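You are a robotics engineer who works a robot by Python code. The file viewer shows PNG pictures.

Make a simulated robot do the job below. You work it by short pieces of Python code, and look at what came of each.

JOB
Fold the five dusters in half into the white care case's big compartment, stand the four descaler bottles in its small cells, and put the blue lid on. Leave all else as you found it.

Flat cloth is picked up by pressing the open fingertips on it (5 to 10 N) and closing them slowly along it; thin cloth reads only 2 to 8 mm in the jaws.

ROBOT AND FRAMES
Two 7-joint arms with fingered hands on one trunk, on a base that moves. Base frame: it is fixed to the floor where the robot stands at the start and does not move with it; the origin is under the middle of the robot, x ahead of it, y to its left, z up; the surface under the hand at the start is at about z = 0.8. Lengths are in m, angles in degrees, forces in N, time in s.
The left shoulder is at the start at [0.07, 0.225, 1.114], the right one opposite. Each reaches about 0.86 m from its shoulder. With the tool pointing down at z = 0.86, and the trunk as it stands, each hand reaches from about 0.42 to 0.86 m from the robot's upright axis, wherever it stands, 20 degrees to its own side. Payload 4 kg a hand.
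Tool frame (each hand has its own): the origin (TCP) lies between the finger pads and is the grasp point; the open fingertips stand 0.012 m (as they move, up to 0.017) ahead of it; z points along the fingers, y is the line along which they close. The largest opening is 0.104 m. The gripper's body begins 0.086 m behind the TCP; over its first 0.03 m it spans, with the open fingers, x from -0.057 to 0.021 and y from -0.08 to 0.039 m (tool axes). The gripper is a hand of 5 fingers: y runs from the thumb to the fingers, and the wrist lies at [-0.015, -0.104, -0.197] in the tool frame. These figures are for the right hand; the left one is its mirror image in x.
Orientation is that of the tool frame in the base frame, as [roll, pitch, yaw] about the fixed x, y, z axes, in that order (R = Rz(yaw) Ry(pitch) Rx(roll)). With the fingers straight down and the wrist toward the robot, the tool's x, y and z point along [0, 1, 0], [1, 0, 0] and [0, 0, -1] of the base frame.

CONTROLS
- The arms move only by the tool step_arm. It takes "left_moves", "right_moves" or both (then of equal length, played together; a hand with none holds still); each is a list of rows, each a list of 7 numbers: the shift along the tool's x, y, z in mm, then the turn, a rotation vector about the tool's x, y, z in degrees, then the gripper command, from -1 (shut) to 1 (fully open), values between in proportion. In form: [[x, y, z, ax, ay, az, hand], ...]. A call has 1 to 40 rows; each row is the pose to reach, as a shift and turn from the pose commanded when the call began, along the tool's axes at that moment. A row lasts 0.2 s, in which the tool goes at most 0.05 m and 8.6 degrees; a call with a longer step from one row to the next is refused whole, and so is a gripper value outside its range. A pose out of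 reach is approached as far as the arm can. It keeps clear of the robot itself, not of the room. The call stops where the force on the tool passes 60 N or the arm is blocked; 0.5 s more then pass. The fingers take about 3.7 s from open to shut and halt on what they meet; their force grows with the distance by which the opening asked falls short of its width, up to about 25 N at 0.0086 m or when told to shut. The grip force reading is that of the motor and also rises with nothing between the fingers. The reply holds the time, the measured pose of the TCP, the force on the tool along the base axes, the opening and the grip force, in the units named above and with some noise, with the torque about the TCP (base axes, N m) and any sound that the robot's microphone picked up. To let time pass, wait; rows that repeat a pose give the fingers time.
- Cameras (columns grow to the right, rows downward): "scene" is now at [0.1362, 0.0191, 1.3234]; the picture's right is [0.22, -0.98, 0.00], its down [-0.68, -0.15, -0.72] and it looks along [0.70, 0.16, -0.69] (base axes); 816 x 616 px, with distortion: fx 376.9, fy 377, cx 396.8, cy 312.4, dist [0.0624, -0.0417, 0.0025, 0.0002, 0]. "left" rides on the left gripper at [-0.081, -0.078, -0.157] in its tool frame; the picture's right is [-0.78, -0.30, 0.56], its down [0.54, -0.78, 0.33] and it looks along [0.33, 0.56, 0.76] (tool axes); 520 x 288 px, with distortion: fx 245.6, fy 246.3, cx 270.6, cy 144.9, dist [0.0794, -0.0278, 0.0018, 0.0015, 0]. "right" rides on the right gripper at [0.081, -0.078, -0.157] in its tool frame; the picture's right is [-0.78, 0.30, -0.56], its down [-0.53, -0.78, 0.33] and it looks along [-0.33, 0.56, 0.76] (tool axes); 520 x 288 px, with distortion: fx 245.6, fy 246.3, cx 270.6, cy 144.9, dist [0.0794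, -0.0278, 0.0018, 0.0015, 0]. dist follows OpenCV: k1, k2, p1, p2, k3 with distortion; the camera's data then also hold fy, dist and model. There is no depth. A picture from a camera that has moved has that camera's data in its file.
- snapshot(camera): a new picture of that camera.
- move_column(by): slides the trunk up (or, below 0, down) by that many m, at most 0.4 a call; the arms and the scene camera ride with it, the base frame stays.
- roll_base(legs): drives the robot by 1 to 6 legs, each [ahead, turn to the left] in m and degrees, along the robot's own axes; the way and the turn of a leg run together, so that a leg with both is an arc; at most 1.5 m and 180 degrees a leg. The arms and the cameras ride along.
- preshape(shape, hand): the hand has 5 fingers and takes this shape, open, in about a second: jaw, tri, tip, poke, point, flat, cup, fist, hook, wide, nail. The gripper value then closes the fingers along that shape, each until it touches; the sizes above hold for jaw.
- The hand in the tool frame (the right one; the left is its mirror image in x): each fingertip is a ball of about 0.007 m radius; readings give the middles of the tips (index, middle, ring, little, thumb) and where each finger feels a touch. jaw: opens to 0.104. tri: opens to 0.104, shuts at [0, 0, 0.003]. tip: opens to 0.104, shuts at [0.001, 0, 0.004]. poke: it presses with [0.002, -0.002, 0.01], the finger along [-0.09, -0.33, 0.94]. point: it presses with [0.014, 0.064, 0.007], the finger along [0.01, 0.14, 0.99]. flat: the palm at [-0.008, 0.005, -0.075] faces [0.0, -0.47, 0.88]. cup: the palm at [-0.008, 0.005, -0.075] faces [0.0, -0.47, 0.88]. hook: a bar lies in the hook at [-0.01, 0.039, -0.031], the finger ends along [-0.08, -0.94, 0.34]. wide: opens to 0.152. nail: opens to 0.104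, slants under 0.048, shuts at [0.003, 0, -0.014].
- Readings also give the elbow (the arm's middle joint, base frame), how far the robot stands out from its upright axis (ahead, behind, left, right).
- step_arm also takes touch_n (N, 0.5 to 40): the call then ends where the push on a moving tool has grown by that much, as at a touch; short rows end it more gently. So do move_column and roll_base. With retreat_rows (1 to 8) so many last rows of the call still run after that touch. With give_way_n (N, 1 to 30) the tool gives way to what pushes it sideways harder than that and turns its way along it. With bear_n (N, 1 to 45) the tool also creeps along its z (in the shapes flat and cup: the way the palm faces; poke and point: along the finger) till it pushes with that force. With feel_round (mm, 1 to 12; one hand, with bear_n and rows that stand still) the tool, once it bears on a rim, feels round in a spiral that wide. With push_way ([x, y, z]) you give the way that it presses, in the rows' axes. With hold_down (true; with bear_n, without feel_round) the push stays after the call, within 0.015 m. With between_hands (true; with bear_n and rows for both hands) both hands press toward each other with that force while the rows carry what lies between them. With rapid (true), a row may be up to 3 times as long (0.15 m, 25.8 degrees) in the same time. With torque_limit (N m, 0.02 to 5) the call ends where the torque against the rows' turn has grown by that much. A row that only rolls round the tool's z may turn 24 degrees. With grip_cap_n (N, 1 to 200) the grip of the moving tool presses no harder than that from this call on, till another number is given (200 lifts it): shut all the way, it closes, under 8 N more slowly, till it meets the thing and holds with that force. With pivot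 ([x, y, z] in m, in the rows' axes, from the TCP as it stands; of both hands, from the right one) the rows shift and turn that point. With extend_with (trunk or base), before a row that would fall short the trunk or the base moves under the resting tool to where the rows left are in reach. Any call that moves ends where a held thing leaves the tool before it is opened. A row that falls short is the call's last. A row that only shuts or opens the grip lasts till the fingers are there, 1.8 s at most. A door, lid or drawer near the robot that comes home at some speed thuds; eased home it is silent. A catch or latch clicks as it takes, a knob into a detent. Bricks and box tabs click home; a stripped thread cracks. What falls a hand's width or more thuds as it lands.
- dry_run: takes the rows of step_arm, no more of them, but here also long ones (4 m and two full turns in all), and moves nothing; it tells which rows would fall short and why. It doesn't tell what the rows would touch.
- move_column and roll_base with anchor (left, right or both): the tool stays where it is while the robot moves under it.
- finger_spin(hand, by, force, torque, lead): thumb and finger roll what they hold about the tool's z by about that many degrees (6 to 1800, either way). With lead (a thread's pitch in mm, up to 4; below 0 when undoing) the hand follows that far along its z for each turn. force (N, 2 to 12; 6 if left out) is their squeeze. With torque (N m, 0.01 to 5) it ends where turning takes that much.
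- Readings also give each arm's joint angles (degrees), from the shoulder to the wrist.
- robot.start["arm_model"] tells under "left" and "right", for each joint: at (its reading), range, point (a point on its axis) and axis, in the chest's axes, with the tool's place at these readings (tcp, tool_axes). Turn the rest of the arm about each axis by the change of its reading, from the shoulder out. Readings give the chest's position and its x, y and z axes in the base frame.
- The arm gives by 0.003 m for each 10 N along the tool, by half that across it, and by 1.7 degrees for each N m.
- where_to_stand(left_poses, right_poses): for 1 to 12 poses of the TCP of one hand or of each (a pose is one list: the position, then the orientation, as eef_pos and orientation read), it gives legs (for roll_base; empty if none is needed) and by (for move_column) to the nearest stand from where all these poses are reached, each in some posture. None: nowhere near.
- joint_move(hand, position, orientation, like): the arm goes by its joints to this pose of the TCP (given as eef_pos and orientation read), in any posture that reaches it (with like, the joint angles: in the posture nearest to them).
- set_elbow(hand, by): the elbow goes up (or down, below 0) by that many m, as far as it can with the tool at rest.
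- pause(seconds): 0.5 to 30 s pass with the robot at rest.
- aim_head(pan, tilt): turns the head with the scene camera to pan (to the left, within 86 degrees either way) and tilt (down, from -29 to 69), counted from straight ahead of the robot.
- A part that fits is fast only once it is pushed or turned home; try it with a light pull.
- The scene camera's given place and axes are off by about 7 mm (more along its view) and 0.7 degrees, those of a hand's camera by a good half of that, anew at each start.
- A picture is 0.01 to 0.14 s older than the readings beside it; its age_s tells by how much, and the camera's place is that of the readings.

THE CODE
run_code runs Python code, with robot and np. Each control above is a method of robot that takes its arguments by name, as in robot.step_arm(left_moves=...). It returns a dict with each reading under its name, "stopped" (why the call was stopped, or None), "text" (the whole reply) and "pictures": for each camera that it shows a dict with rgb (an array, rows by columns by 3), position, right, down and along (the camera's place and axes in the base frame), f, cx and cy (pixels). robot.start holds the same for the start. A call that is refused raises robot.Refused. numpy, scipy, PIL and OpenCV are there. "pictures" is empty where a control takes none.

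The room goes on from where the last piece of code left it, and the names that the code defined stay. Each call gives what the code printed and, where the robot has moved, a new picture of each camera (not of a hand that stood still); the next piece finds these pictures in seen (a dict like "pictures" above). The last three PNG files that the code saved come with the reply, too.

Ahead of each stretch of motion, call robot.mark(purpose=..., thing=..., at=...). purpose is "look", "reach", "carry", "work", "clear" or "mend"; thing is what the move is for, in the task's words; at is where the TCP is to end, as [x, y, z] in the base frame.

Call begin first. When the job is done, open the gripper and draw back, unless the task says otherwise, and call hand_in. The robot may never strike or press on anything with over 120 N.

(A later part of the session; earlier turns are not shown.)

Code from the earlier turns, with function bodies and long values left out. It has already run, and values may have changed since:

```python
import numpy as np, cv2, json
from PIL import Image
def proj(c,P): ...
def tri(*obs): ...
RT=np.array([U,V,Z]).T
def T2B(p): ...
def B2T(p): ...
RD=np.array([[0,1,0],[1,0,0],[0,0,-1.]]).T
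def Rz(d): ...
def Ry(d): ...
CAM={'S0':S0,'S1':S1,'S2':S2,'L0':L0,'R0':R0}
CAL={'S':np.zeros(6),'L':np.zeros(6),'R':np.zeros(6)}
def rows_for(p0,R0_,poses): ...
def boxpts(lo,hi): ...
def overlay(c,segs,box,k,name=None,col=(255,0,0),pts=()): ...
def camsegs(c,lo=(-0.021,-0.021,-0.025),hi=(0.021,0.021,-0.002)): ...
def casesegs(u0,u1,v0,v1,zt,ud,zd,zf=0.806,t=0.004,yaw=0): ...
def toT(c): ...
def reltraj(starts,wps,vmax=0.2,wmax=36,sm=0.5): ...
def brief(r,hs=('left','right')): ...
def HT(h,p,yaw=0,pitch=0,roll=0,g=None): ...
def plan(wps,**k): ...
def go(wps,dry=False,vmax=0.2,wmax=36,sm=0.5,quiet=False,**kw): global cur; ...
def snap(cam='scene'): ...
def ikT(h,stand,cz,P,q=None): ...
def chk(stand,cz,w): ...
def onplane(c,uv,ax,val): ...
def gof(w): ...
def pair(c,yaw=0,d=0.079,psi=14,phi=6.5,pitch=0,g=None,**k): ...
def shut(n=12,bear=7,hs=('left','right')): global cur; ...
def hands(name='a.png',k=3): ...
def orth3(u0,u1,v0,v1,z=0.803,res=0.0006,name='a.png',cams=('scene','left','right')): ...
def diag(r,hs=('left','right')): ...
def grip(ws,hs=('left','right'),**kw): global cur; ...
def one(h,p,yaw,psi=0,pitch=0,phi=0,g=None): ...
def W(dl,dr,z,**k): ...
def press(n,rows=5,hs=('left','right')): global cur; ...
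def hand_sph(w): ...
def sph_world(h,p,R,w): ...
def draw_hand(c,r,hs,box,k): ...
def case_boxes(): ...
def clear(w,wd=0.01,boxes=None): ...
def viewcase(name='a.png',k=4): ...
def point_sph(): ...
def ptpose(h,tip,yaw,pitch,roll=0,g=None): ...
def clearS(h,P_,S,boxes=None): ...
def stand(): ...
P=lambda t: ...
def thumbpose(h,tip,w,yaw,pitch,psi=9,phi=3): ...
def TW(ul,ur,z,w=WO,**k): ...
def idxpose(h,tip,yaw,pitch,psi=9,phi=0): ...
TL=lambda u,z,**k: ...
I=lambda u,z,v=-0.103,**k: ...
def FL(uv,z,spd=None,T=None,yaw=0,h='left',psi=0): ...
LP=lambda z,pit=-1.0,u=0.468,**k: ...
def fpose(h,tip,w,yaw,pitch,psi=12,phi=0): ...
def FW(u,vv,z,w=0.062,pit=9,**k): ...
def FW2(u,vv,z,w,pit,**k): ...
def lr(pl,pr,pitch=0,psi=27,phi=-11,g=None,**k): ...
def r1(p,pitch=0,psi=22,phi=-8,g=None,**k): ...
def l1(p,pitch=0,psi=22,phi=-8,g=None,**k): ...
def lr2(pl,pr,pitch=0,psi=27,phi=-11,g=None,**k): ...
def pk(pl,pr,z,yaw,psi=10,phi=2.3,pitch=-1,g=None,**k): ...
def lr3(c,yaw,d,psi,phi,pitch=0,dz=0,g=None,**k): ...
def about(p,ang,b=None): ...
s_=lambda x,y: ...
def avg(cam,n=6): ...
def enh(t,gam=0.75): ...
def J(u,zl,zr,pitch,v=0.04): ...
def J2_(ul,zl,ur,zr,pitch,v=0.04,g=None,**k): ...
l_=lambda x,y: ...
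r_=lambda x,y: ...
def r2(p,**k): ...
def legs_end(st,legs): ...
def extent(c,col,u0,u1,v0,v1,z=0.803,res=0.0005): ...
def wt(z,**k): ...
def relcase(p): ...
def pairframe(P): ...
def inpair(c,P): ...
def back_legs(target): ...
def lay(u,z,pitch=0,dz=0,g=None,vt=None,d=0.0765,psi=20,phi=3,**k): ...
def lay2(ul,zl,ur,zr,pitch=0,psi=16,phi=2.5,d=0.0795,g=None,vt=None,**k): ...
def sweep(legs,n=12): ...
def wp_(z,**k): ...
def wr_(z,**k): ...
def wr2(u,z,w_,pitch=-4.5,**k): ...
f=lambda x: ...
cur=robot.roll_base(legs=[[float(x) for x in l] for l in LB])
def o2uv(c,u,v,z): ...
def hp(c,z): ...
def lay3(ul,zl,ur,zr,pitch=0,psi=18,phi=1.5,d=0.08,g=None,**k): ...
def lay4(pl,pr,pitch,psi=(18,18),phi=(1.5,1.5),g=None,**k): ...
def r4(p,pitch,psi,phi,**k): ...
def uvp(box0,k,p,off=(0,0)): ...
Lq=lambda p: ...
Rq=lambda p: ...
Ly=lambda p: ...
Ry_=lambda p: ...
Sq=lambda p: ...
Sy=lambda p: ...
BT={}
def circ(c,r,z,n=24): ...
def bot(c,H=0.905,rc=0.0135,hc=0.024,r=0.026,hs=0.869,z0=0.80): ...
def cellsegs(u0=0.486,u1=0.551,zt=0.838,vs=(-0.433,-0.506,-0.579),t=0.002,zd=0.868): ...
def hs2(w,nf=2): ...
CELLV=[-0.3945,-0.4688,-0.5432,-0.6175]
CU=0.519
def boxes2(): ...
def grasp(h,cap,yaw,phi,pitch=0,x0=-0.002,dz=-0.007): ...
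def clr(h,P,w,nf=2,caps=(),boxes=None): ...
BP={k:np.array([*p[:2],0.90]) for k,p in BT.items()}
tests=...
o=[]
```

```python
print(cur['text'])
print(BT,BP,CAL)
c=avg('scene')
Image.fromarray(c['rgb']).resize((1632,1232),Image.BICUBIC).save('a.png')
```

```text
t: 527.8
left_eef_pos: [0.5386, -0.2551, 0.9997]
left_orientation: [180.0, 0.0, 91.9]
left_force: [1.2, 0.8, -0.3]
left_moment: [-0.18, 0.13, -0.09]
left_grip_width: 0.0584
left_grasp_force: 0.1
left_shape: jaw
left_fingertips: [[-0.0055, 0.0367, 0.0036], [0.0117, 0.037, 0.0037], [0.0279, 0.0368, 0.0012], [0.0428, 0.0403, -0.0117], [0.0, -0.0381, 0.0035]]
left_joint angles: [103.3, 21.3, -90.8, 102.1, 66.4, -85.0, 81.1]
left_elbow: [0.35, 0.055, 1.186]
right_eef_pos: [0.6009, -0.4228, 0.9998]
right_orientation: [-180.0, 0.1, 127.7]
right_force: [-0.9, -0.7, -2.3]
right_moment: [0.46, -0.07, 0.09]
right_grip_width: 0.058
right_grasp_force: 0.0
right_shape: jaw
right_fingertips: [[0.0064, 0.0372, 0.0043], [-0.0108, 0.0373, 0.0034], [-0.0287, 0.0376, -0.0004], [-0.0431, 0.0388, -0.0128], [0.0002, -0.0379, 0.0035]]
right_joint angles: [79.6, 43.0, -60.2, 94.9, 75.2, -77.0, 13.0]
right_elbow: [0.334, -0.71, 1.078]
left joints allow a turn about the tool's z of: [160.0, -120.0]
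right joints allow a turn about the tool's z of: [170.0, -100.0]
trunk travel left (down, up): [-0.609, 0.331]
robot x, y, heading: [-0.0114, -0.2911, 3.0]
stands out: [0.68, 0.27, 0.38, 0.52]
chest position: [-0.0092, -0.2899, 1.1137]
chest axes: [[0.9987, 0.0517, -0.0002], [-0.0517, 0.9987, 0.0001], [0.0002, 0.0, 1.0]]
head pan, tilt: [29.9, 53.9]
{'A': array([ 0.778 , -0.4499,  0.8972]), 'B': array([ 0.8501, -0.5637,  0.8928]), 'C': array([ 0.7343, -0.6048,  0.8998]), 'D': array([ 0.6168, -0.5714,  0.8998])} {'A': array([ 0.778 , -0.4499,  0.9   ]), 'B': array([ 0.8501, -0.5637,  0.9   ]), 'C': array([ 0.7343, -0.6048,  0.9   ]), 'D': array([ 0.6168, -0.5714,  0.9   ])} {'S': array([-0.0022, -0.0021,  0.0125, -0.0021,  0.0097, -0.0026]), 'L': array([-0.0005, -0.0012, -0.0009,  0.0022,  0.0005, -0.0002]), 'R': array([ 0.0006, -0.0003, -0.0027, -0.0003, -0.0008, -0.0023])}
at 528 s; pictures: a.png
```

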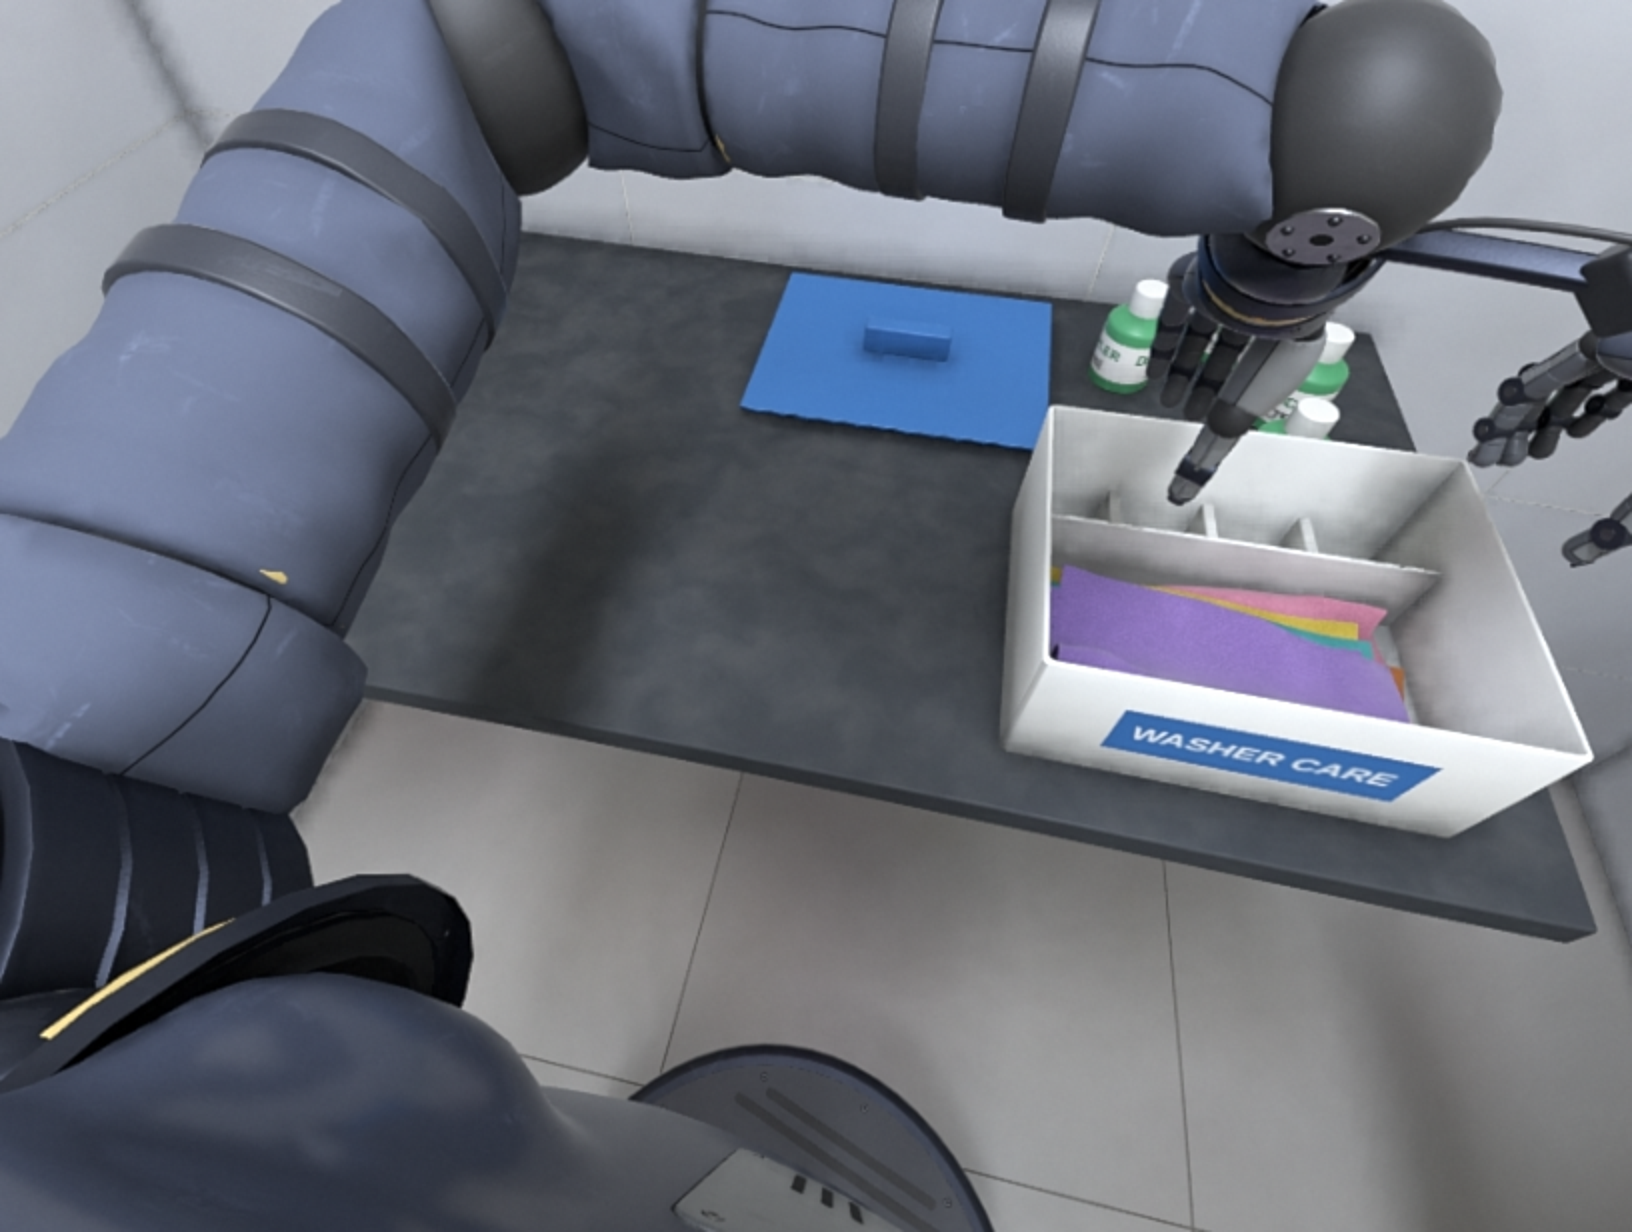

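```python
CAM['Sb0']=c
CAM['Lb0']=avg('left');CAM['Rb0']=avg('right')
segs=cellsegs()
for k in BP: segs+=bot(BP[k],0.9,0.016,0.025,0.03,0.865)
a=overlay(CAM['Lb0'],segs,(0,0,520,288),3);b=overlay(CAM['Rb0'],segs,(0,0,520,288),3)
Image.fromarray(np.vstack([a,b])).save('a.png')
hands('b.png')
```

```text
at 528 s; pictures: a.png, b.png
```

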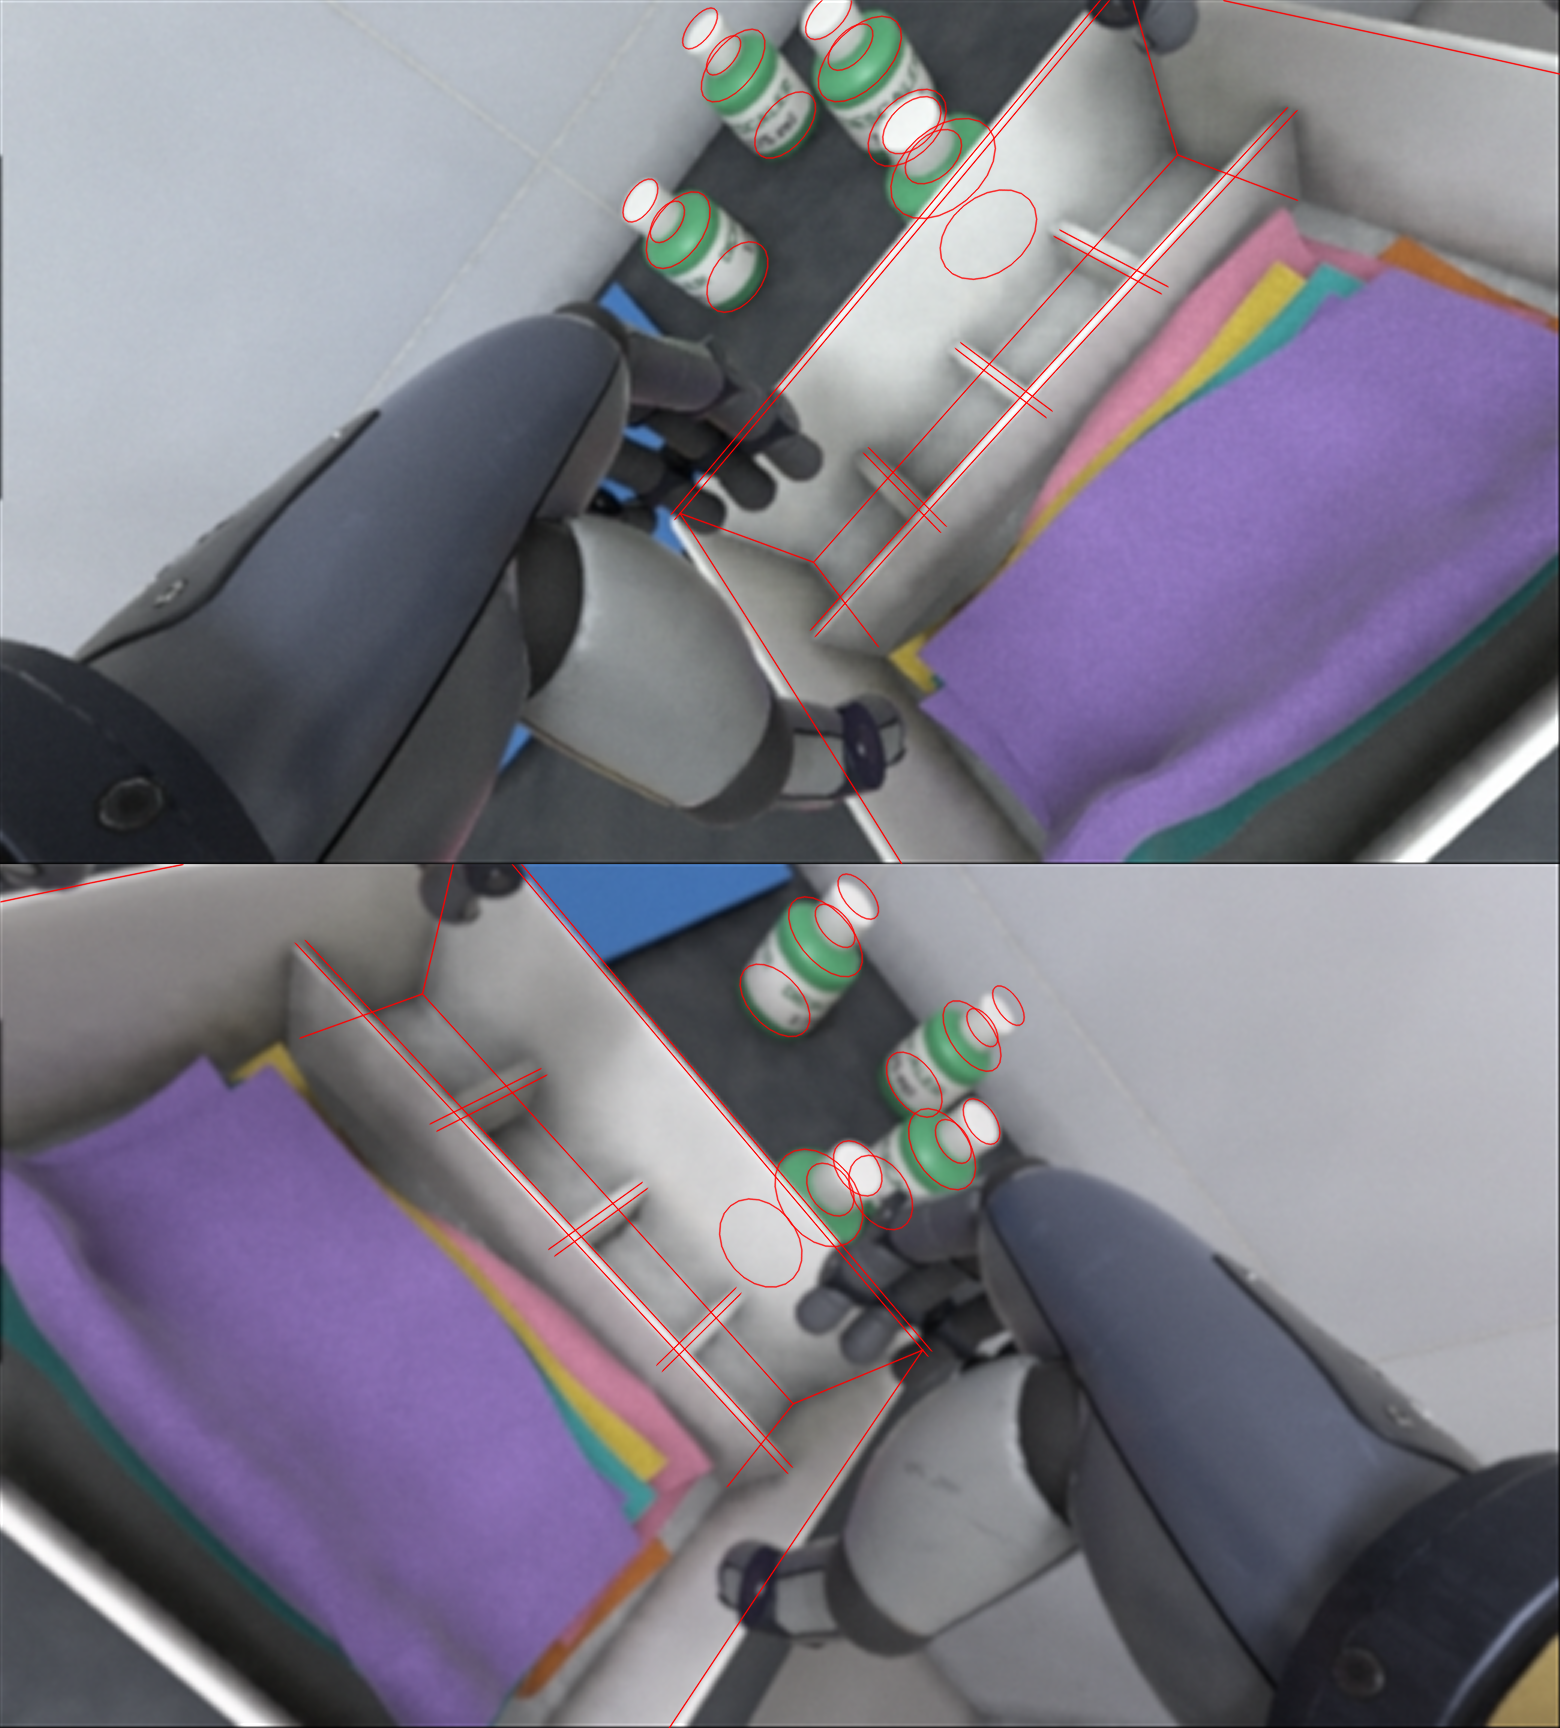

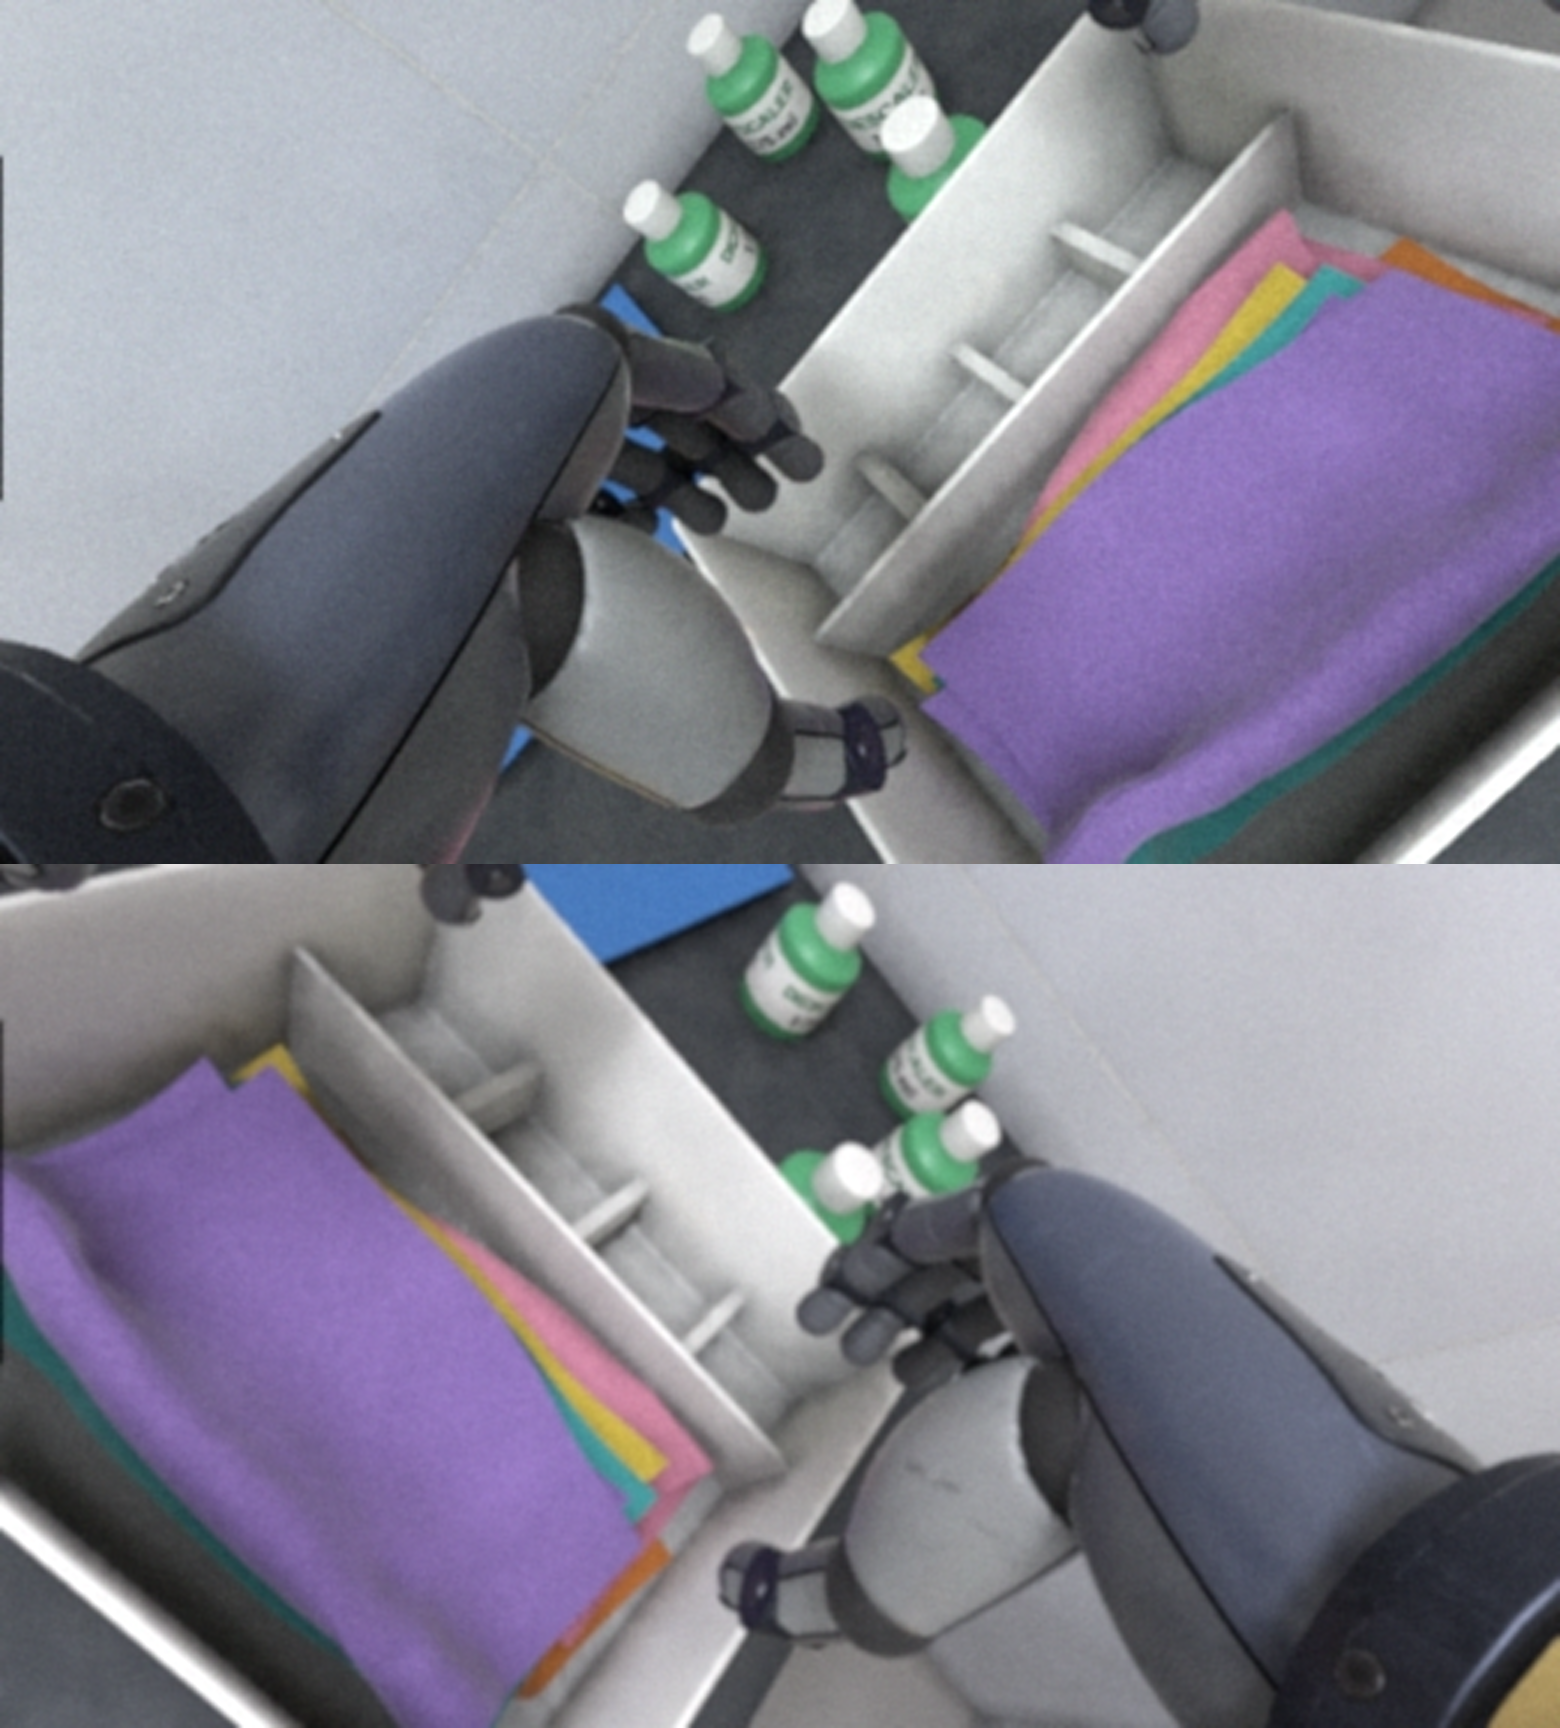

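```python
print(stand(),legs_end(stand(),[[0.172,12]]))
robot.mark(purpose='reach',thing='descaler bottles',at=[float(x) for x in T2B([0.646,-0.518,1.0])])
cur=robot.roll_base(legs=[[0.172,12]])
brief(cur)
CAM['Sb1']=avg('scene');CAM['Lb1']=avg('left');CAM['Rb1']=avg('right')
a=overlay(CAM['Lb1'],segs,(0,0,520,288),3);b=overlay(CAM['Rb1'],segs,(0,0,520,288),3)
Image.fromarray(np.vstack([a,b])).save('a.png')
```

```text
(np.float64(-0.11027455959906153), np.float64(-0.26964549227686535), -17.0) (np.float64(0.058), np.float64(-0.302), -5.0)
t 529.9 stopped None base [ 0.067 -0.304] -5.2 chest 1.1138
  left [ 0.6137 -0.3487  0.9997] rpy(T) [-0.2  0.  -5.9] F [ 0.3 -1.1 -1.5] w 0.0584 gf 0.0 q [103.2, 21.3, -90.8, 102.1, 66.4, -85.2, 81.6] elb [ 0.47 -0.01  1.18]
  right [ 0.6504 -0.5249  1.0002] rpy(T) [-0.1  0.  29.4] F [-0.4 -0.1 -2. ] w 0.0584 gf 0.0 q [79.6, 43.1, -60.2, 95.0, 75.3, -77.0, 13.0] elb [ 0.35 -0.77  1.08]
at 530 s; pictures: scene, right, left, a.png
```

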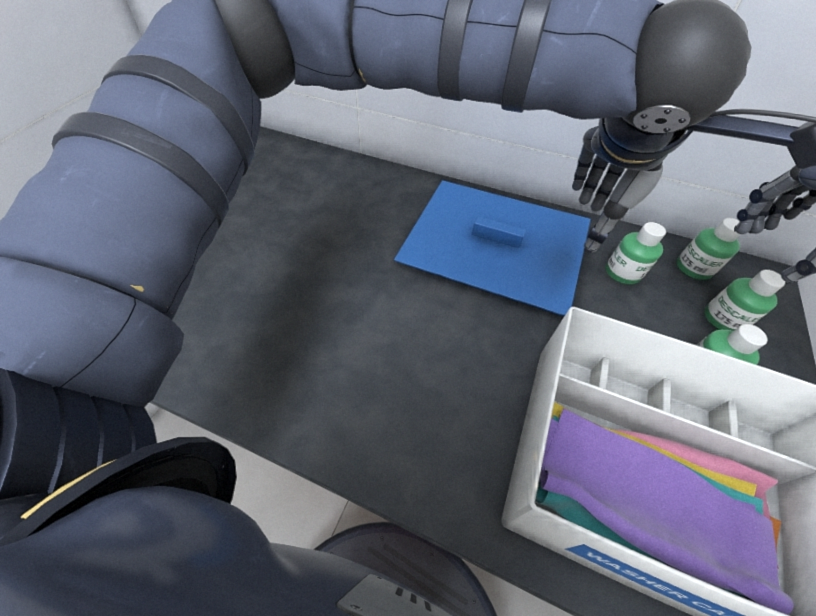

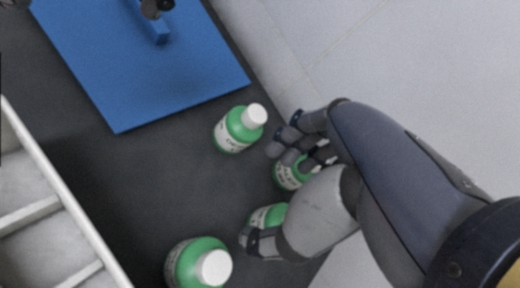

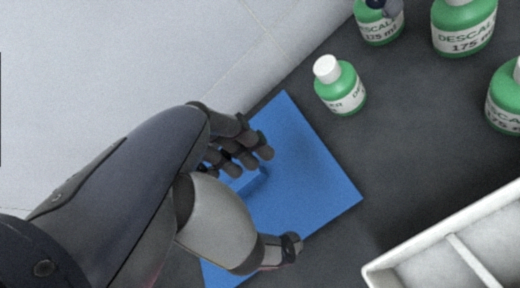

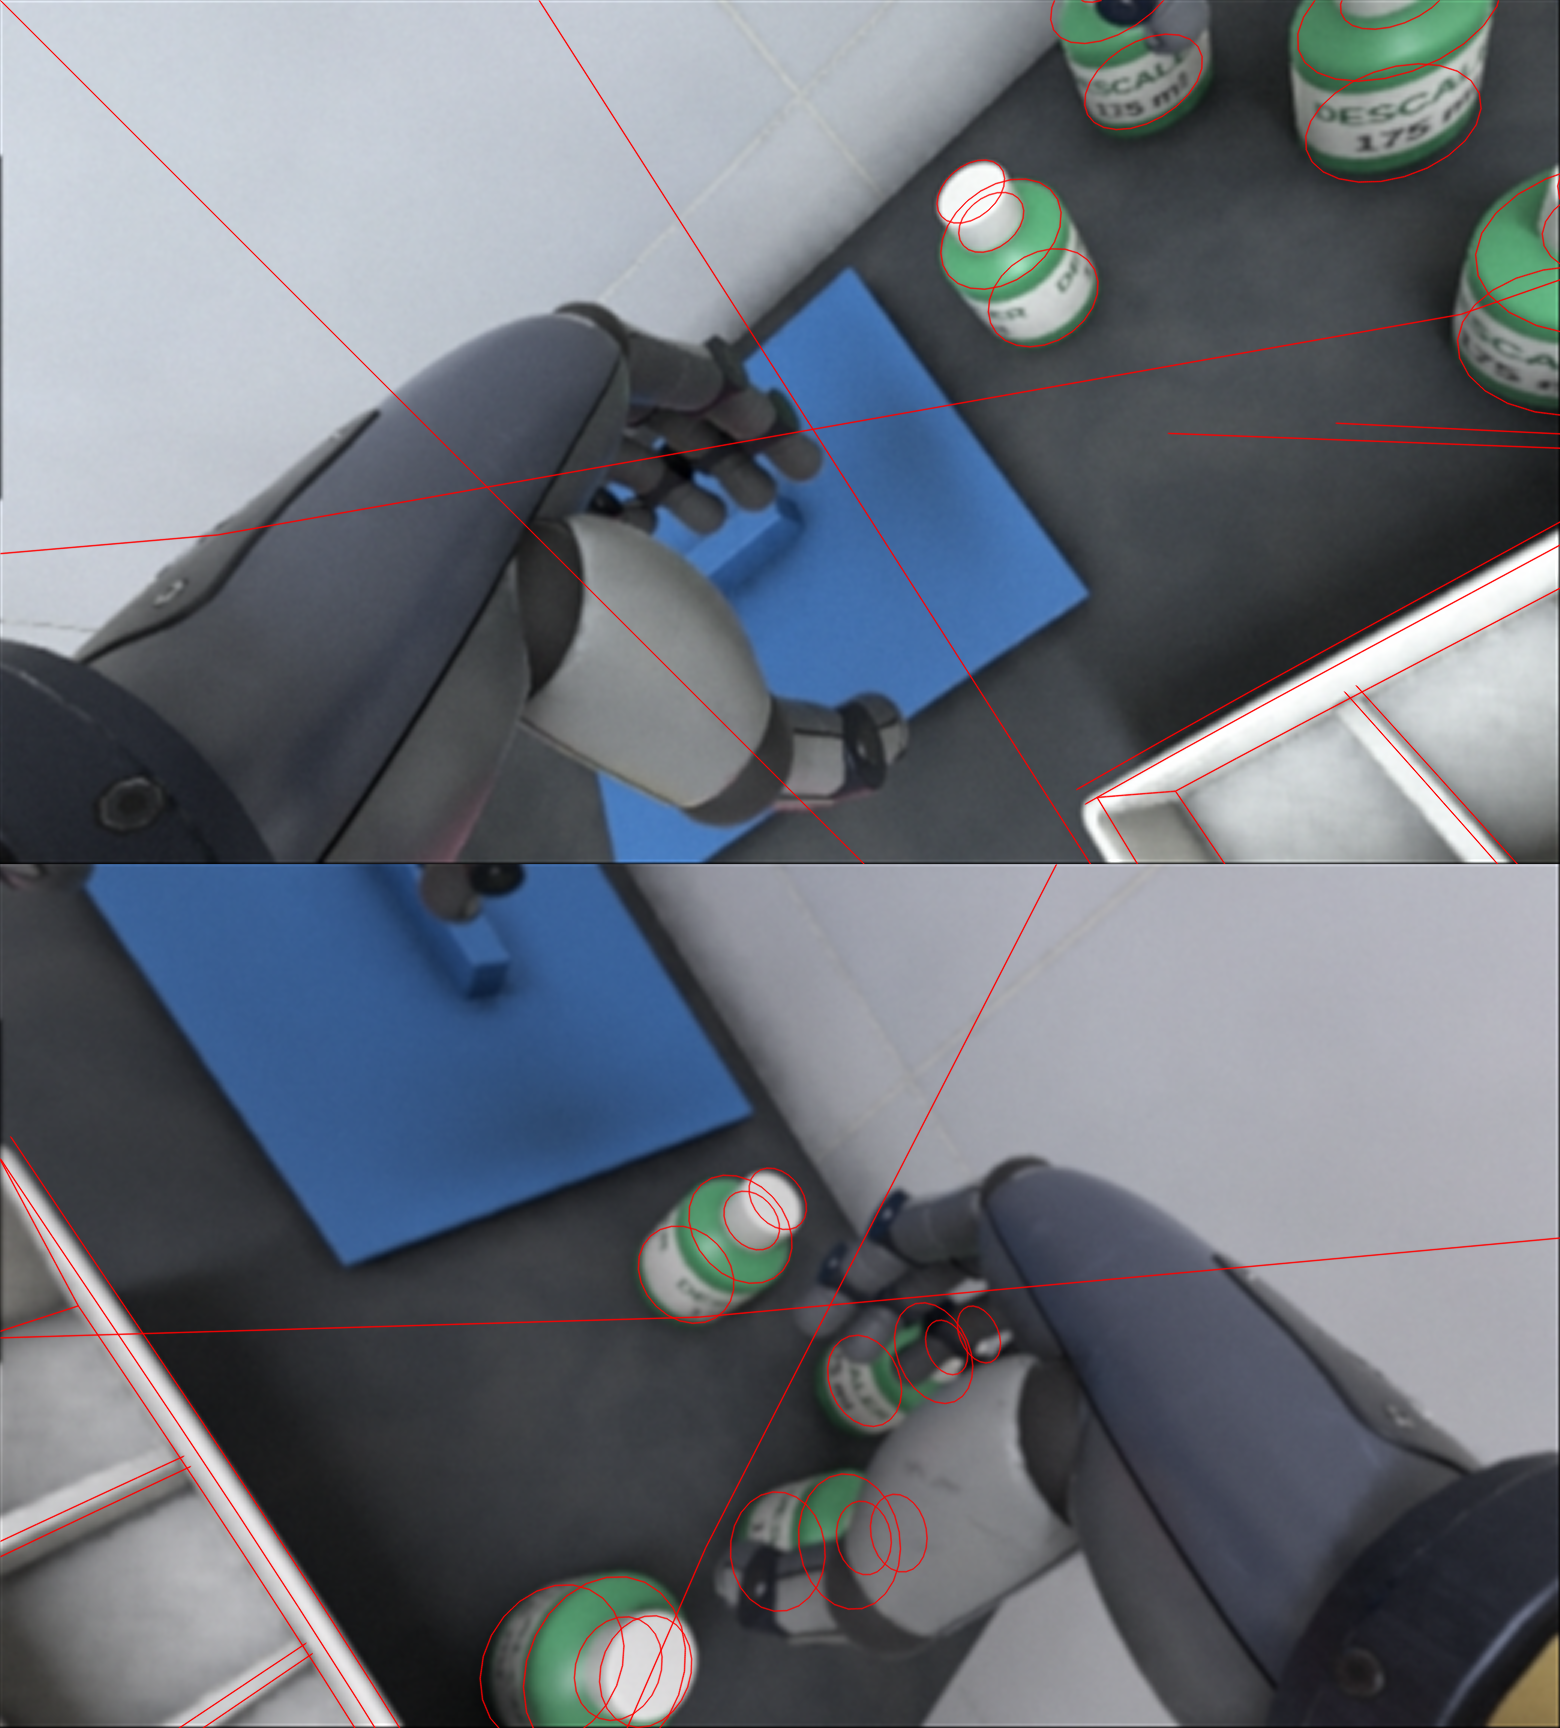

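```python
robot.mark(purpose='look',thing='descaler bottles and cells',at=[float(x) for x in cur['right_eef_pos']])
cur=robot.aim_head(pan=-15,tilt=46)
CAM['Sb2']=avg('scene')
Image.fromarray(CAM['Sb2']['rgb']).resize((1632,1232),Image.BICUBIC).save('a.png')
def crops(items,half=28,k=8,segf=None,name='b.png'):
    out=[]
    for cn,p in items:
        c=CAM[cn];q=proj(c,np.array(p));x,y=int(q[0]),int(q[1])
        t=overlay(c,segf(p) if segf else [],(x-half,y-half,x+half,y+half),k)
        cv2.putText(t,'%s %d,%d'%(cn,x-half,y-half),(3,14),0,0.5,(255,255,0),1);out.append(t)
    while len(out)%4: out.append(np.zeros_like(out[0]))
    Image.fromarray(np.vstack([np.hstack(out[i:i+4]) for i in range(0,len(out),4)])).save(name)
```

```text
at 531 s; pictures: scene, a.png
```

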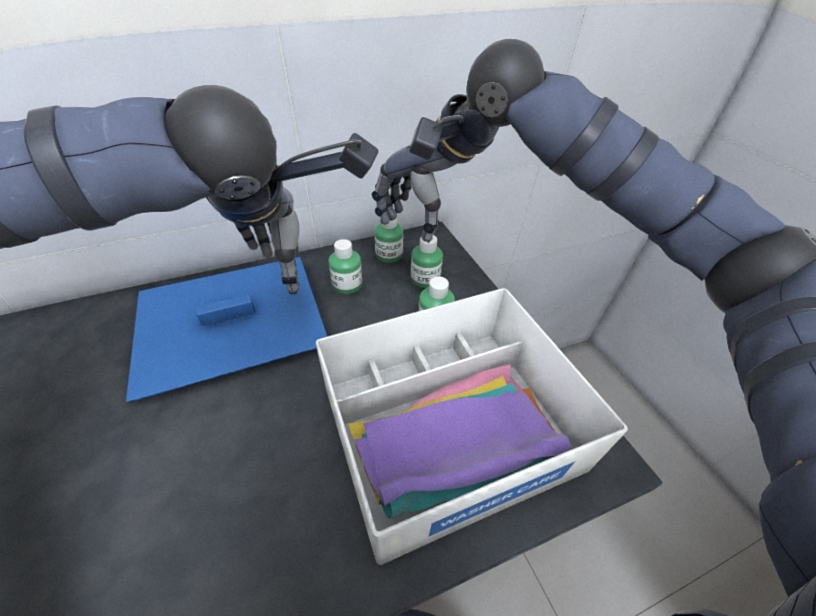

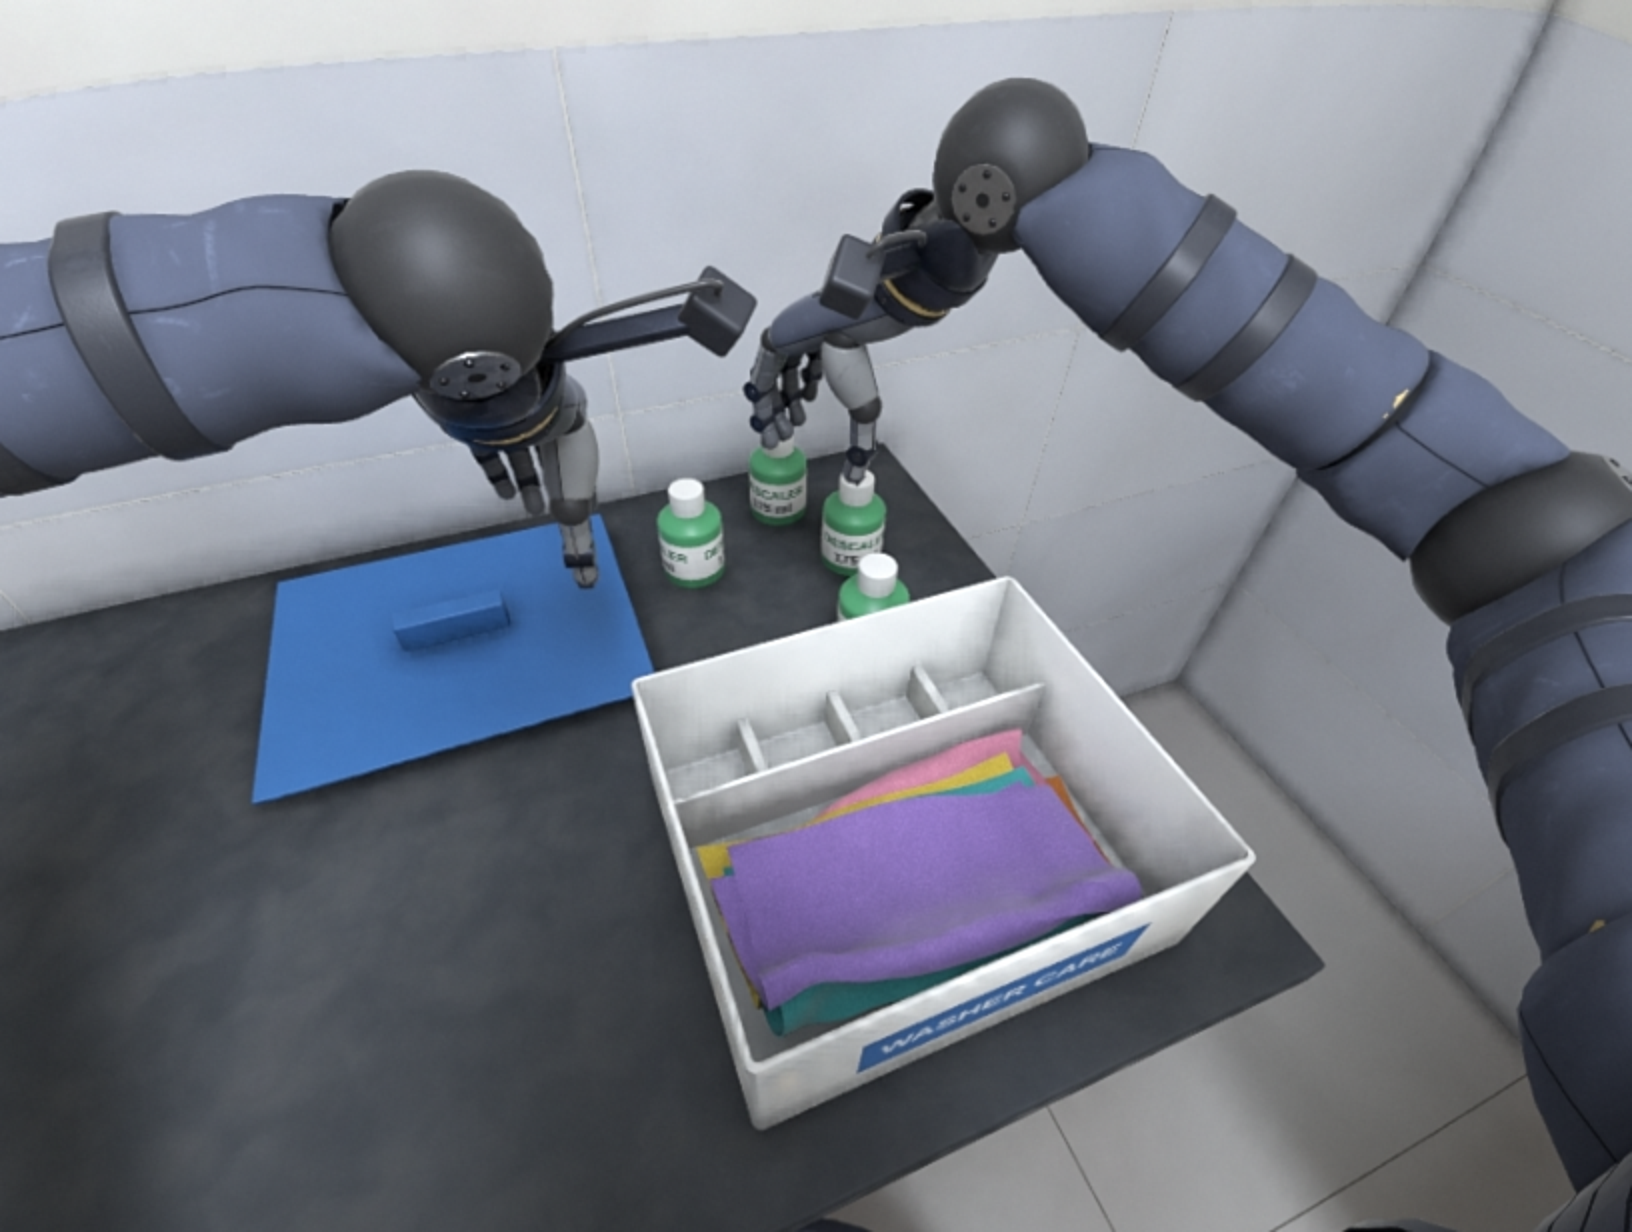

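```python
crops([('Lb0',BP['A']),('Rb0',BP['A']),('Lb1',BP['A']),('Rb1',BP['A']),
       ('Lb0',BP['D']),('Rb0',BP['D']),('Rb1',BP['D']),('Sb2',BP['D']),
       ('Lb0',BP['C']),('Rb0',BP['C']),('Sb1',BP['C']),('Sb2',BP['A']),
       ('Lb0',BP['B']),('Rb0',BP['B']),('Sb1',BP['B']),('Sb1',BP['A'])],half=24,k=8,segf=lambda p:circ(p,0.016,0.9)+circ(p,0.016,0.875),name='a.png')
```

```text
at 531 s; pictures: a.png
```

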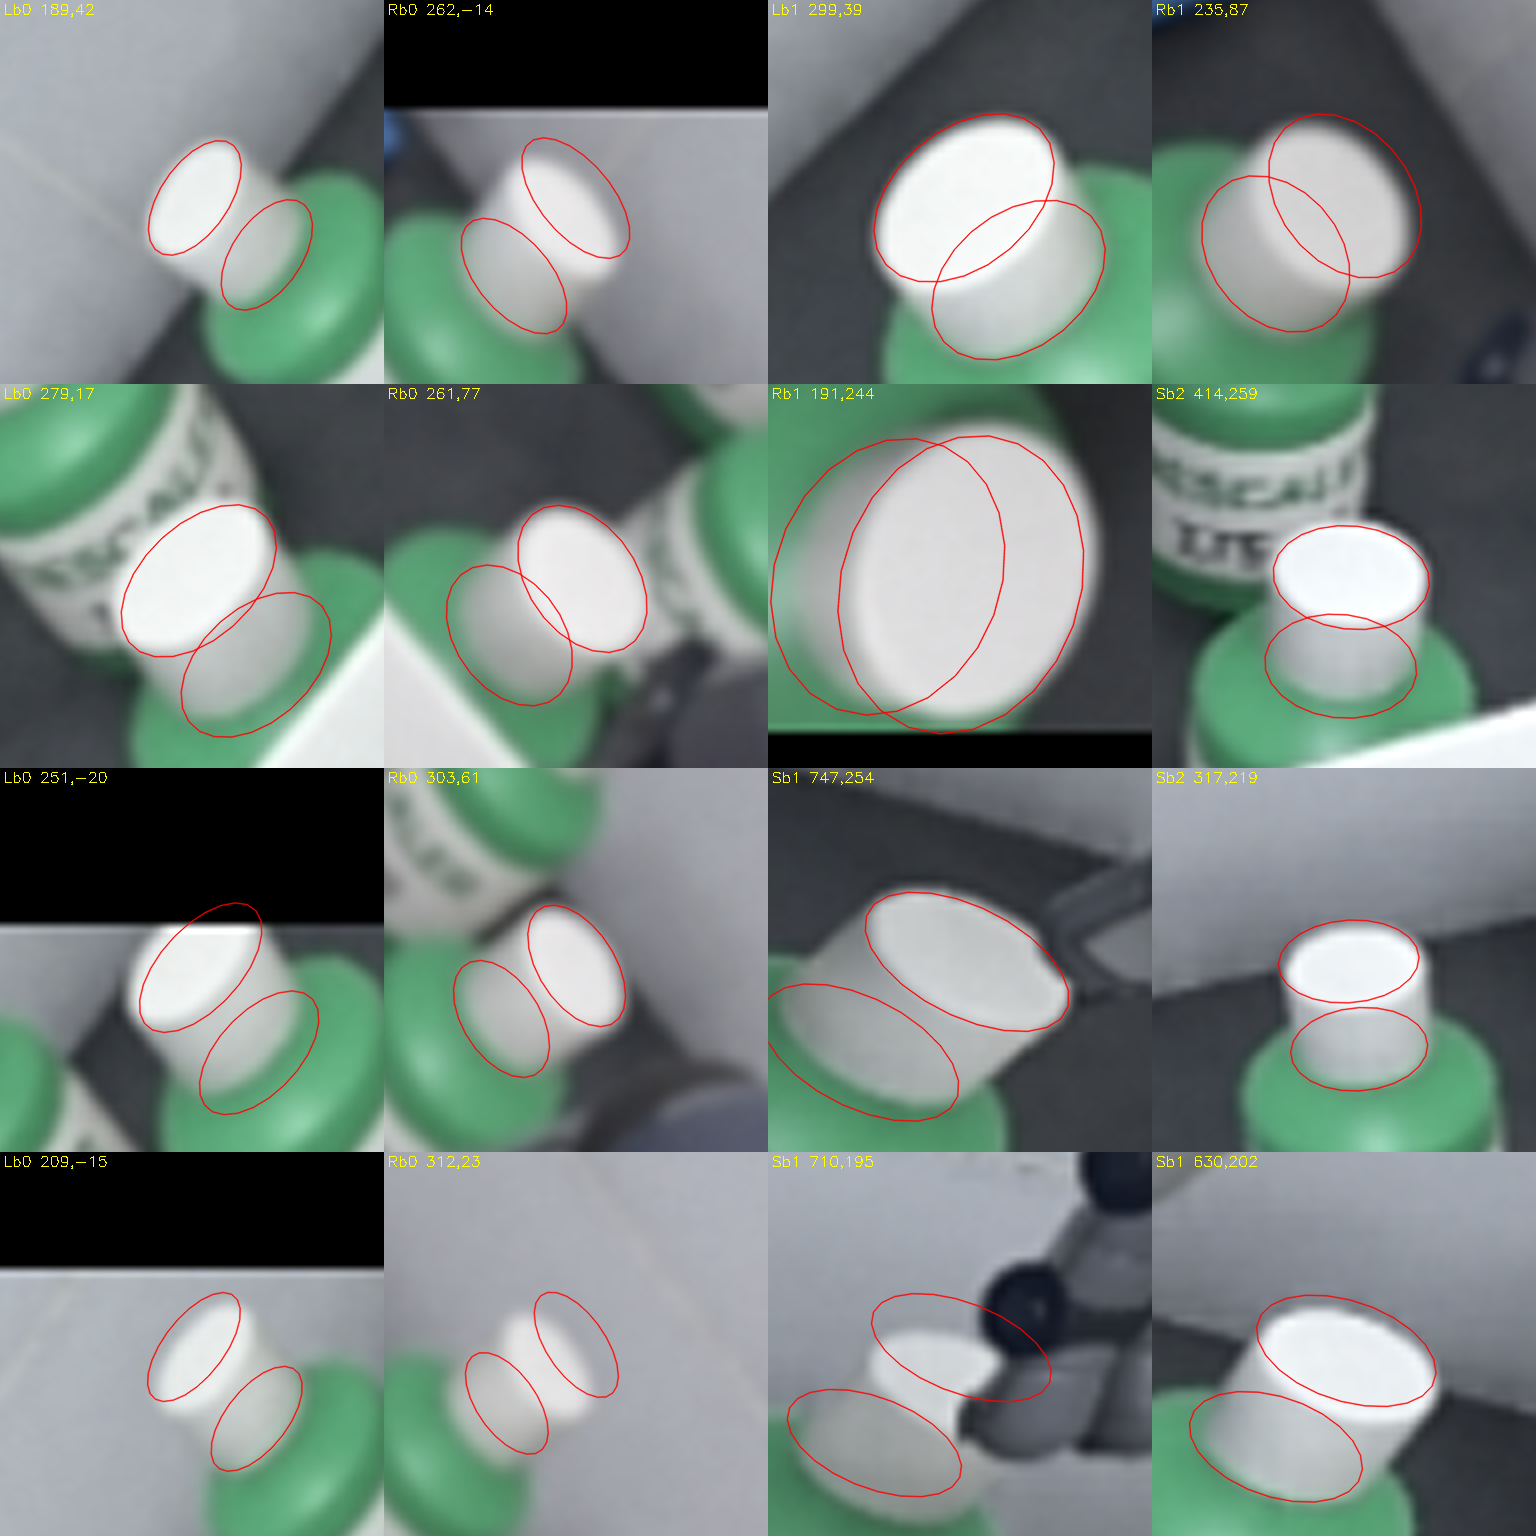

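```python
OBS={'A':[('Lb0',(213.5,66.6)),('Rb0',(285.0,13.0)),('Lb1',(323.6,64.6)),('Rb1',(257.6,113.0)),('Sb2',(342.5,243.6)),('Sb1',(654.4,228.6))],
'D':[('Lb0',(303.1,41.5)),('Rb0',(285.9,101.9)),('Rb1',(216.9,267.3)),('Sb2',(439,282.5))],
'C':[('Lb0',(274.8,4.3)),('Rb0',(327.1,86.0)),('Sb1',(771.9,277.8))],
'B':[('Lb0',(234.6,10.8)),('Rb0',(332.5,49.8)),('Sb1',(733.4,222.9))]}
for k,o in OBS.items():
    print(k,tri(*[(CAM[n],uv) for n,uv in o]), 'hands only',tri(*[(CAM[n],uv) for n,uv in o if n[0]!='S']))
    for z in(0.897,0.90): print('   ',z,[(n,np.round(onplane(CAM[n],uv,2,z)[0][:2],4).tolist()) for n,uv in o])
```

```text
A (array([ 0.776 , -0.4507,  0.8988]), [0.0017, 0.002, 0.0015, 0.001, 0.0009, 0.0006]) hands only (array([ 0.7773, -0.4504,  0.8977]), [0.002, 0.0017, 0.001, 0.0012])
    0.897 [('Lb0', [0.7826, -0.45]), ('Rb0', [0.7756, -0.4515]), ('Lb1', [0.779, -0.4498]), ('Rb1', [0.7763, -0.4504]), ('Sb2', [0.7799, -0.4519]), ('Sb1', [0.7778, -0.4518])]
    0.9 [('Lb0', [0.7773, -0.4503]), ('Rb0', [0.7704, -0.4526]), ('Lb1', [0.7761, -0.4495]), ('Rb1', [0.7736, -0.4509]), ('Sb2', [0.7758, -0.4511]), ('Sb1', [0.7735, -0.4504])]
D (array([ 0.6187, -0.5722,  0.8986]), [0.0007, 0.0009, 0.0002, 0.0008]) hands only (array([ 0.6191, -0.5721,  0.8979]), [0.0007, 0.0006, 0.0001])
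    0.897 [('Lb0', [0.6212, -0.5723]), ('Rb0', [0.6193, -0.5724]), ('Rb1', [0.6193, -0.5724]), ('Sb2', [0.6209, -0.5739])]
    0.9 [('Lb0', [0.6177, -0.5712]), ('Rb0', [0.6159, -0.5722]), ('Rb1', [0.6184, -0.5715]), ('Sb2', [0.6179, -0.5722])]
C (array([ 0.7352, -0.605 ,  0.9002]), [0.0015, 0.0011, 0.0004]) hands only (array([ 0.7405, -0.606 ,  0.8971]), [0.0012, 0.0012])
    0.897 [('Lb0', [0.743, -0.6065]), ('Rb0', [0.7383, -0.6059]), ('Sb1', [0.7389, -0.6075])]
    0.9 [('Lb0', [0.7381, -0.6051]), ('Rb0', [0.7335, -0.6052]), ('Sb1', [0.7348, -0.605])]
B (array([ 0.8423, -0.5631,  0.8975]), [0.0019, 0.0028, 0.001]) hands only (array([ 0.8409, -0.5628,  0.8976]), [0.0023, 0.0023])
    0.897 [('Lb0', [0.8474, -0.5635]), ('Rb0', [0.837, -0.5629]), ('Sb1', [0.8449, -0.5643])]
    0.9 [('Lb0', [0.8414, -0.5626]), ('Rb0', [0.8311, -0.5628]), ('Sb1', [0.84, -0.5621])]
at 531 s; pictures: none, as the robot has not moved
```

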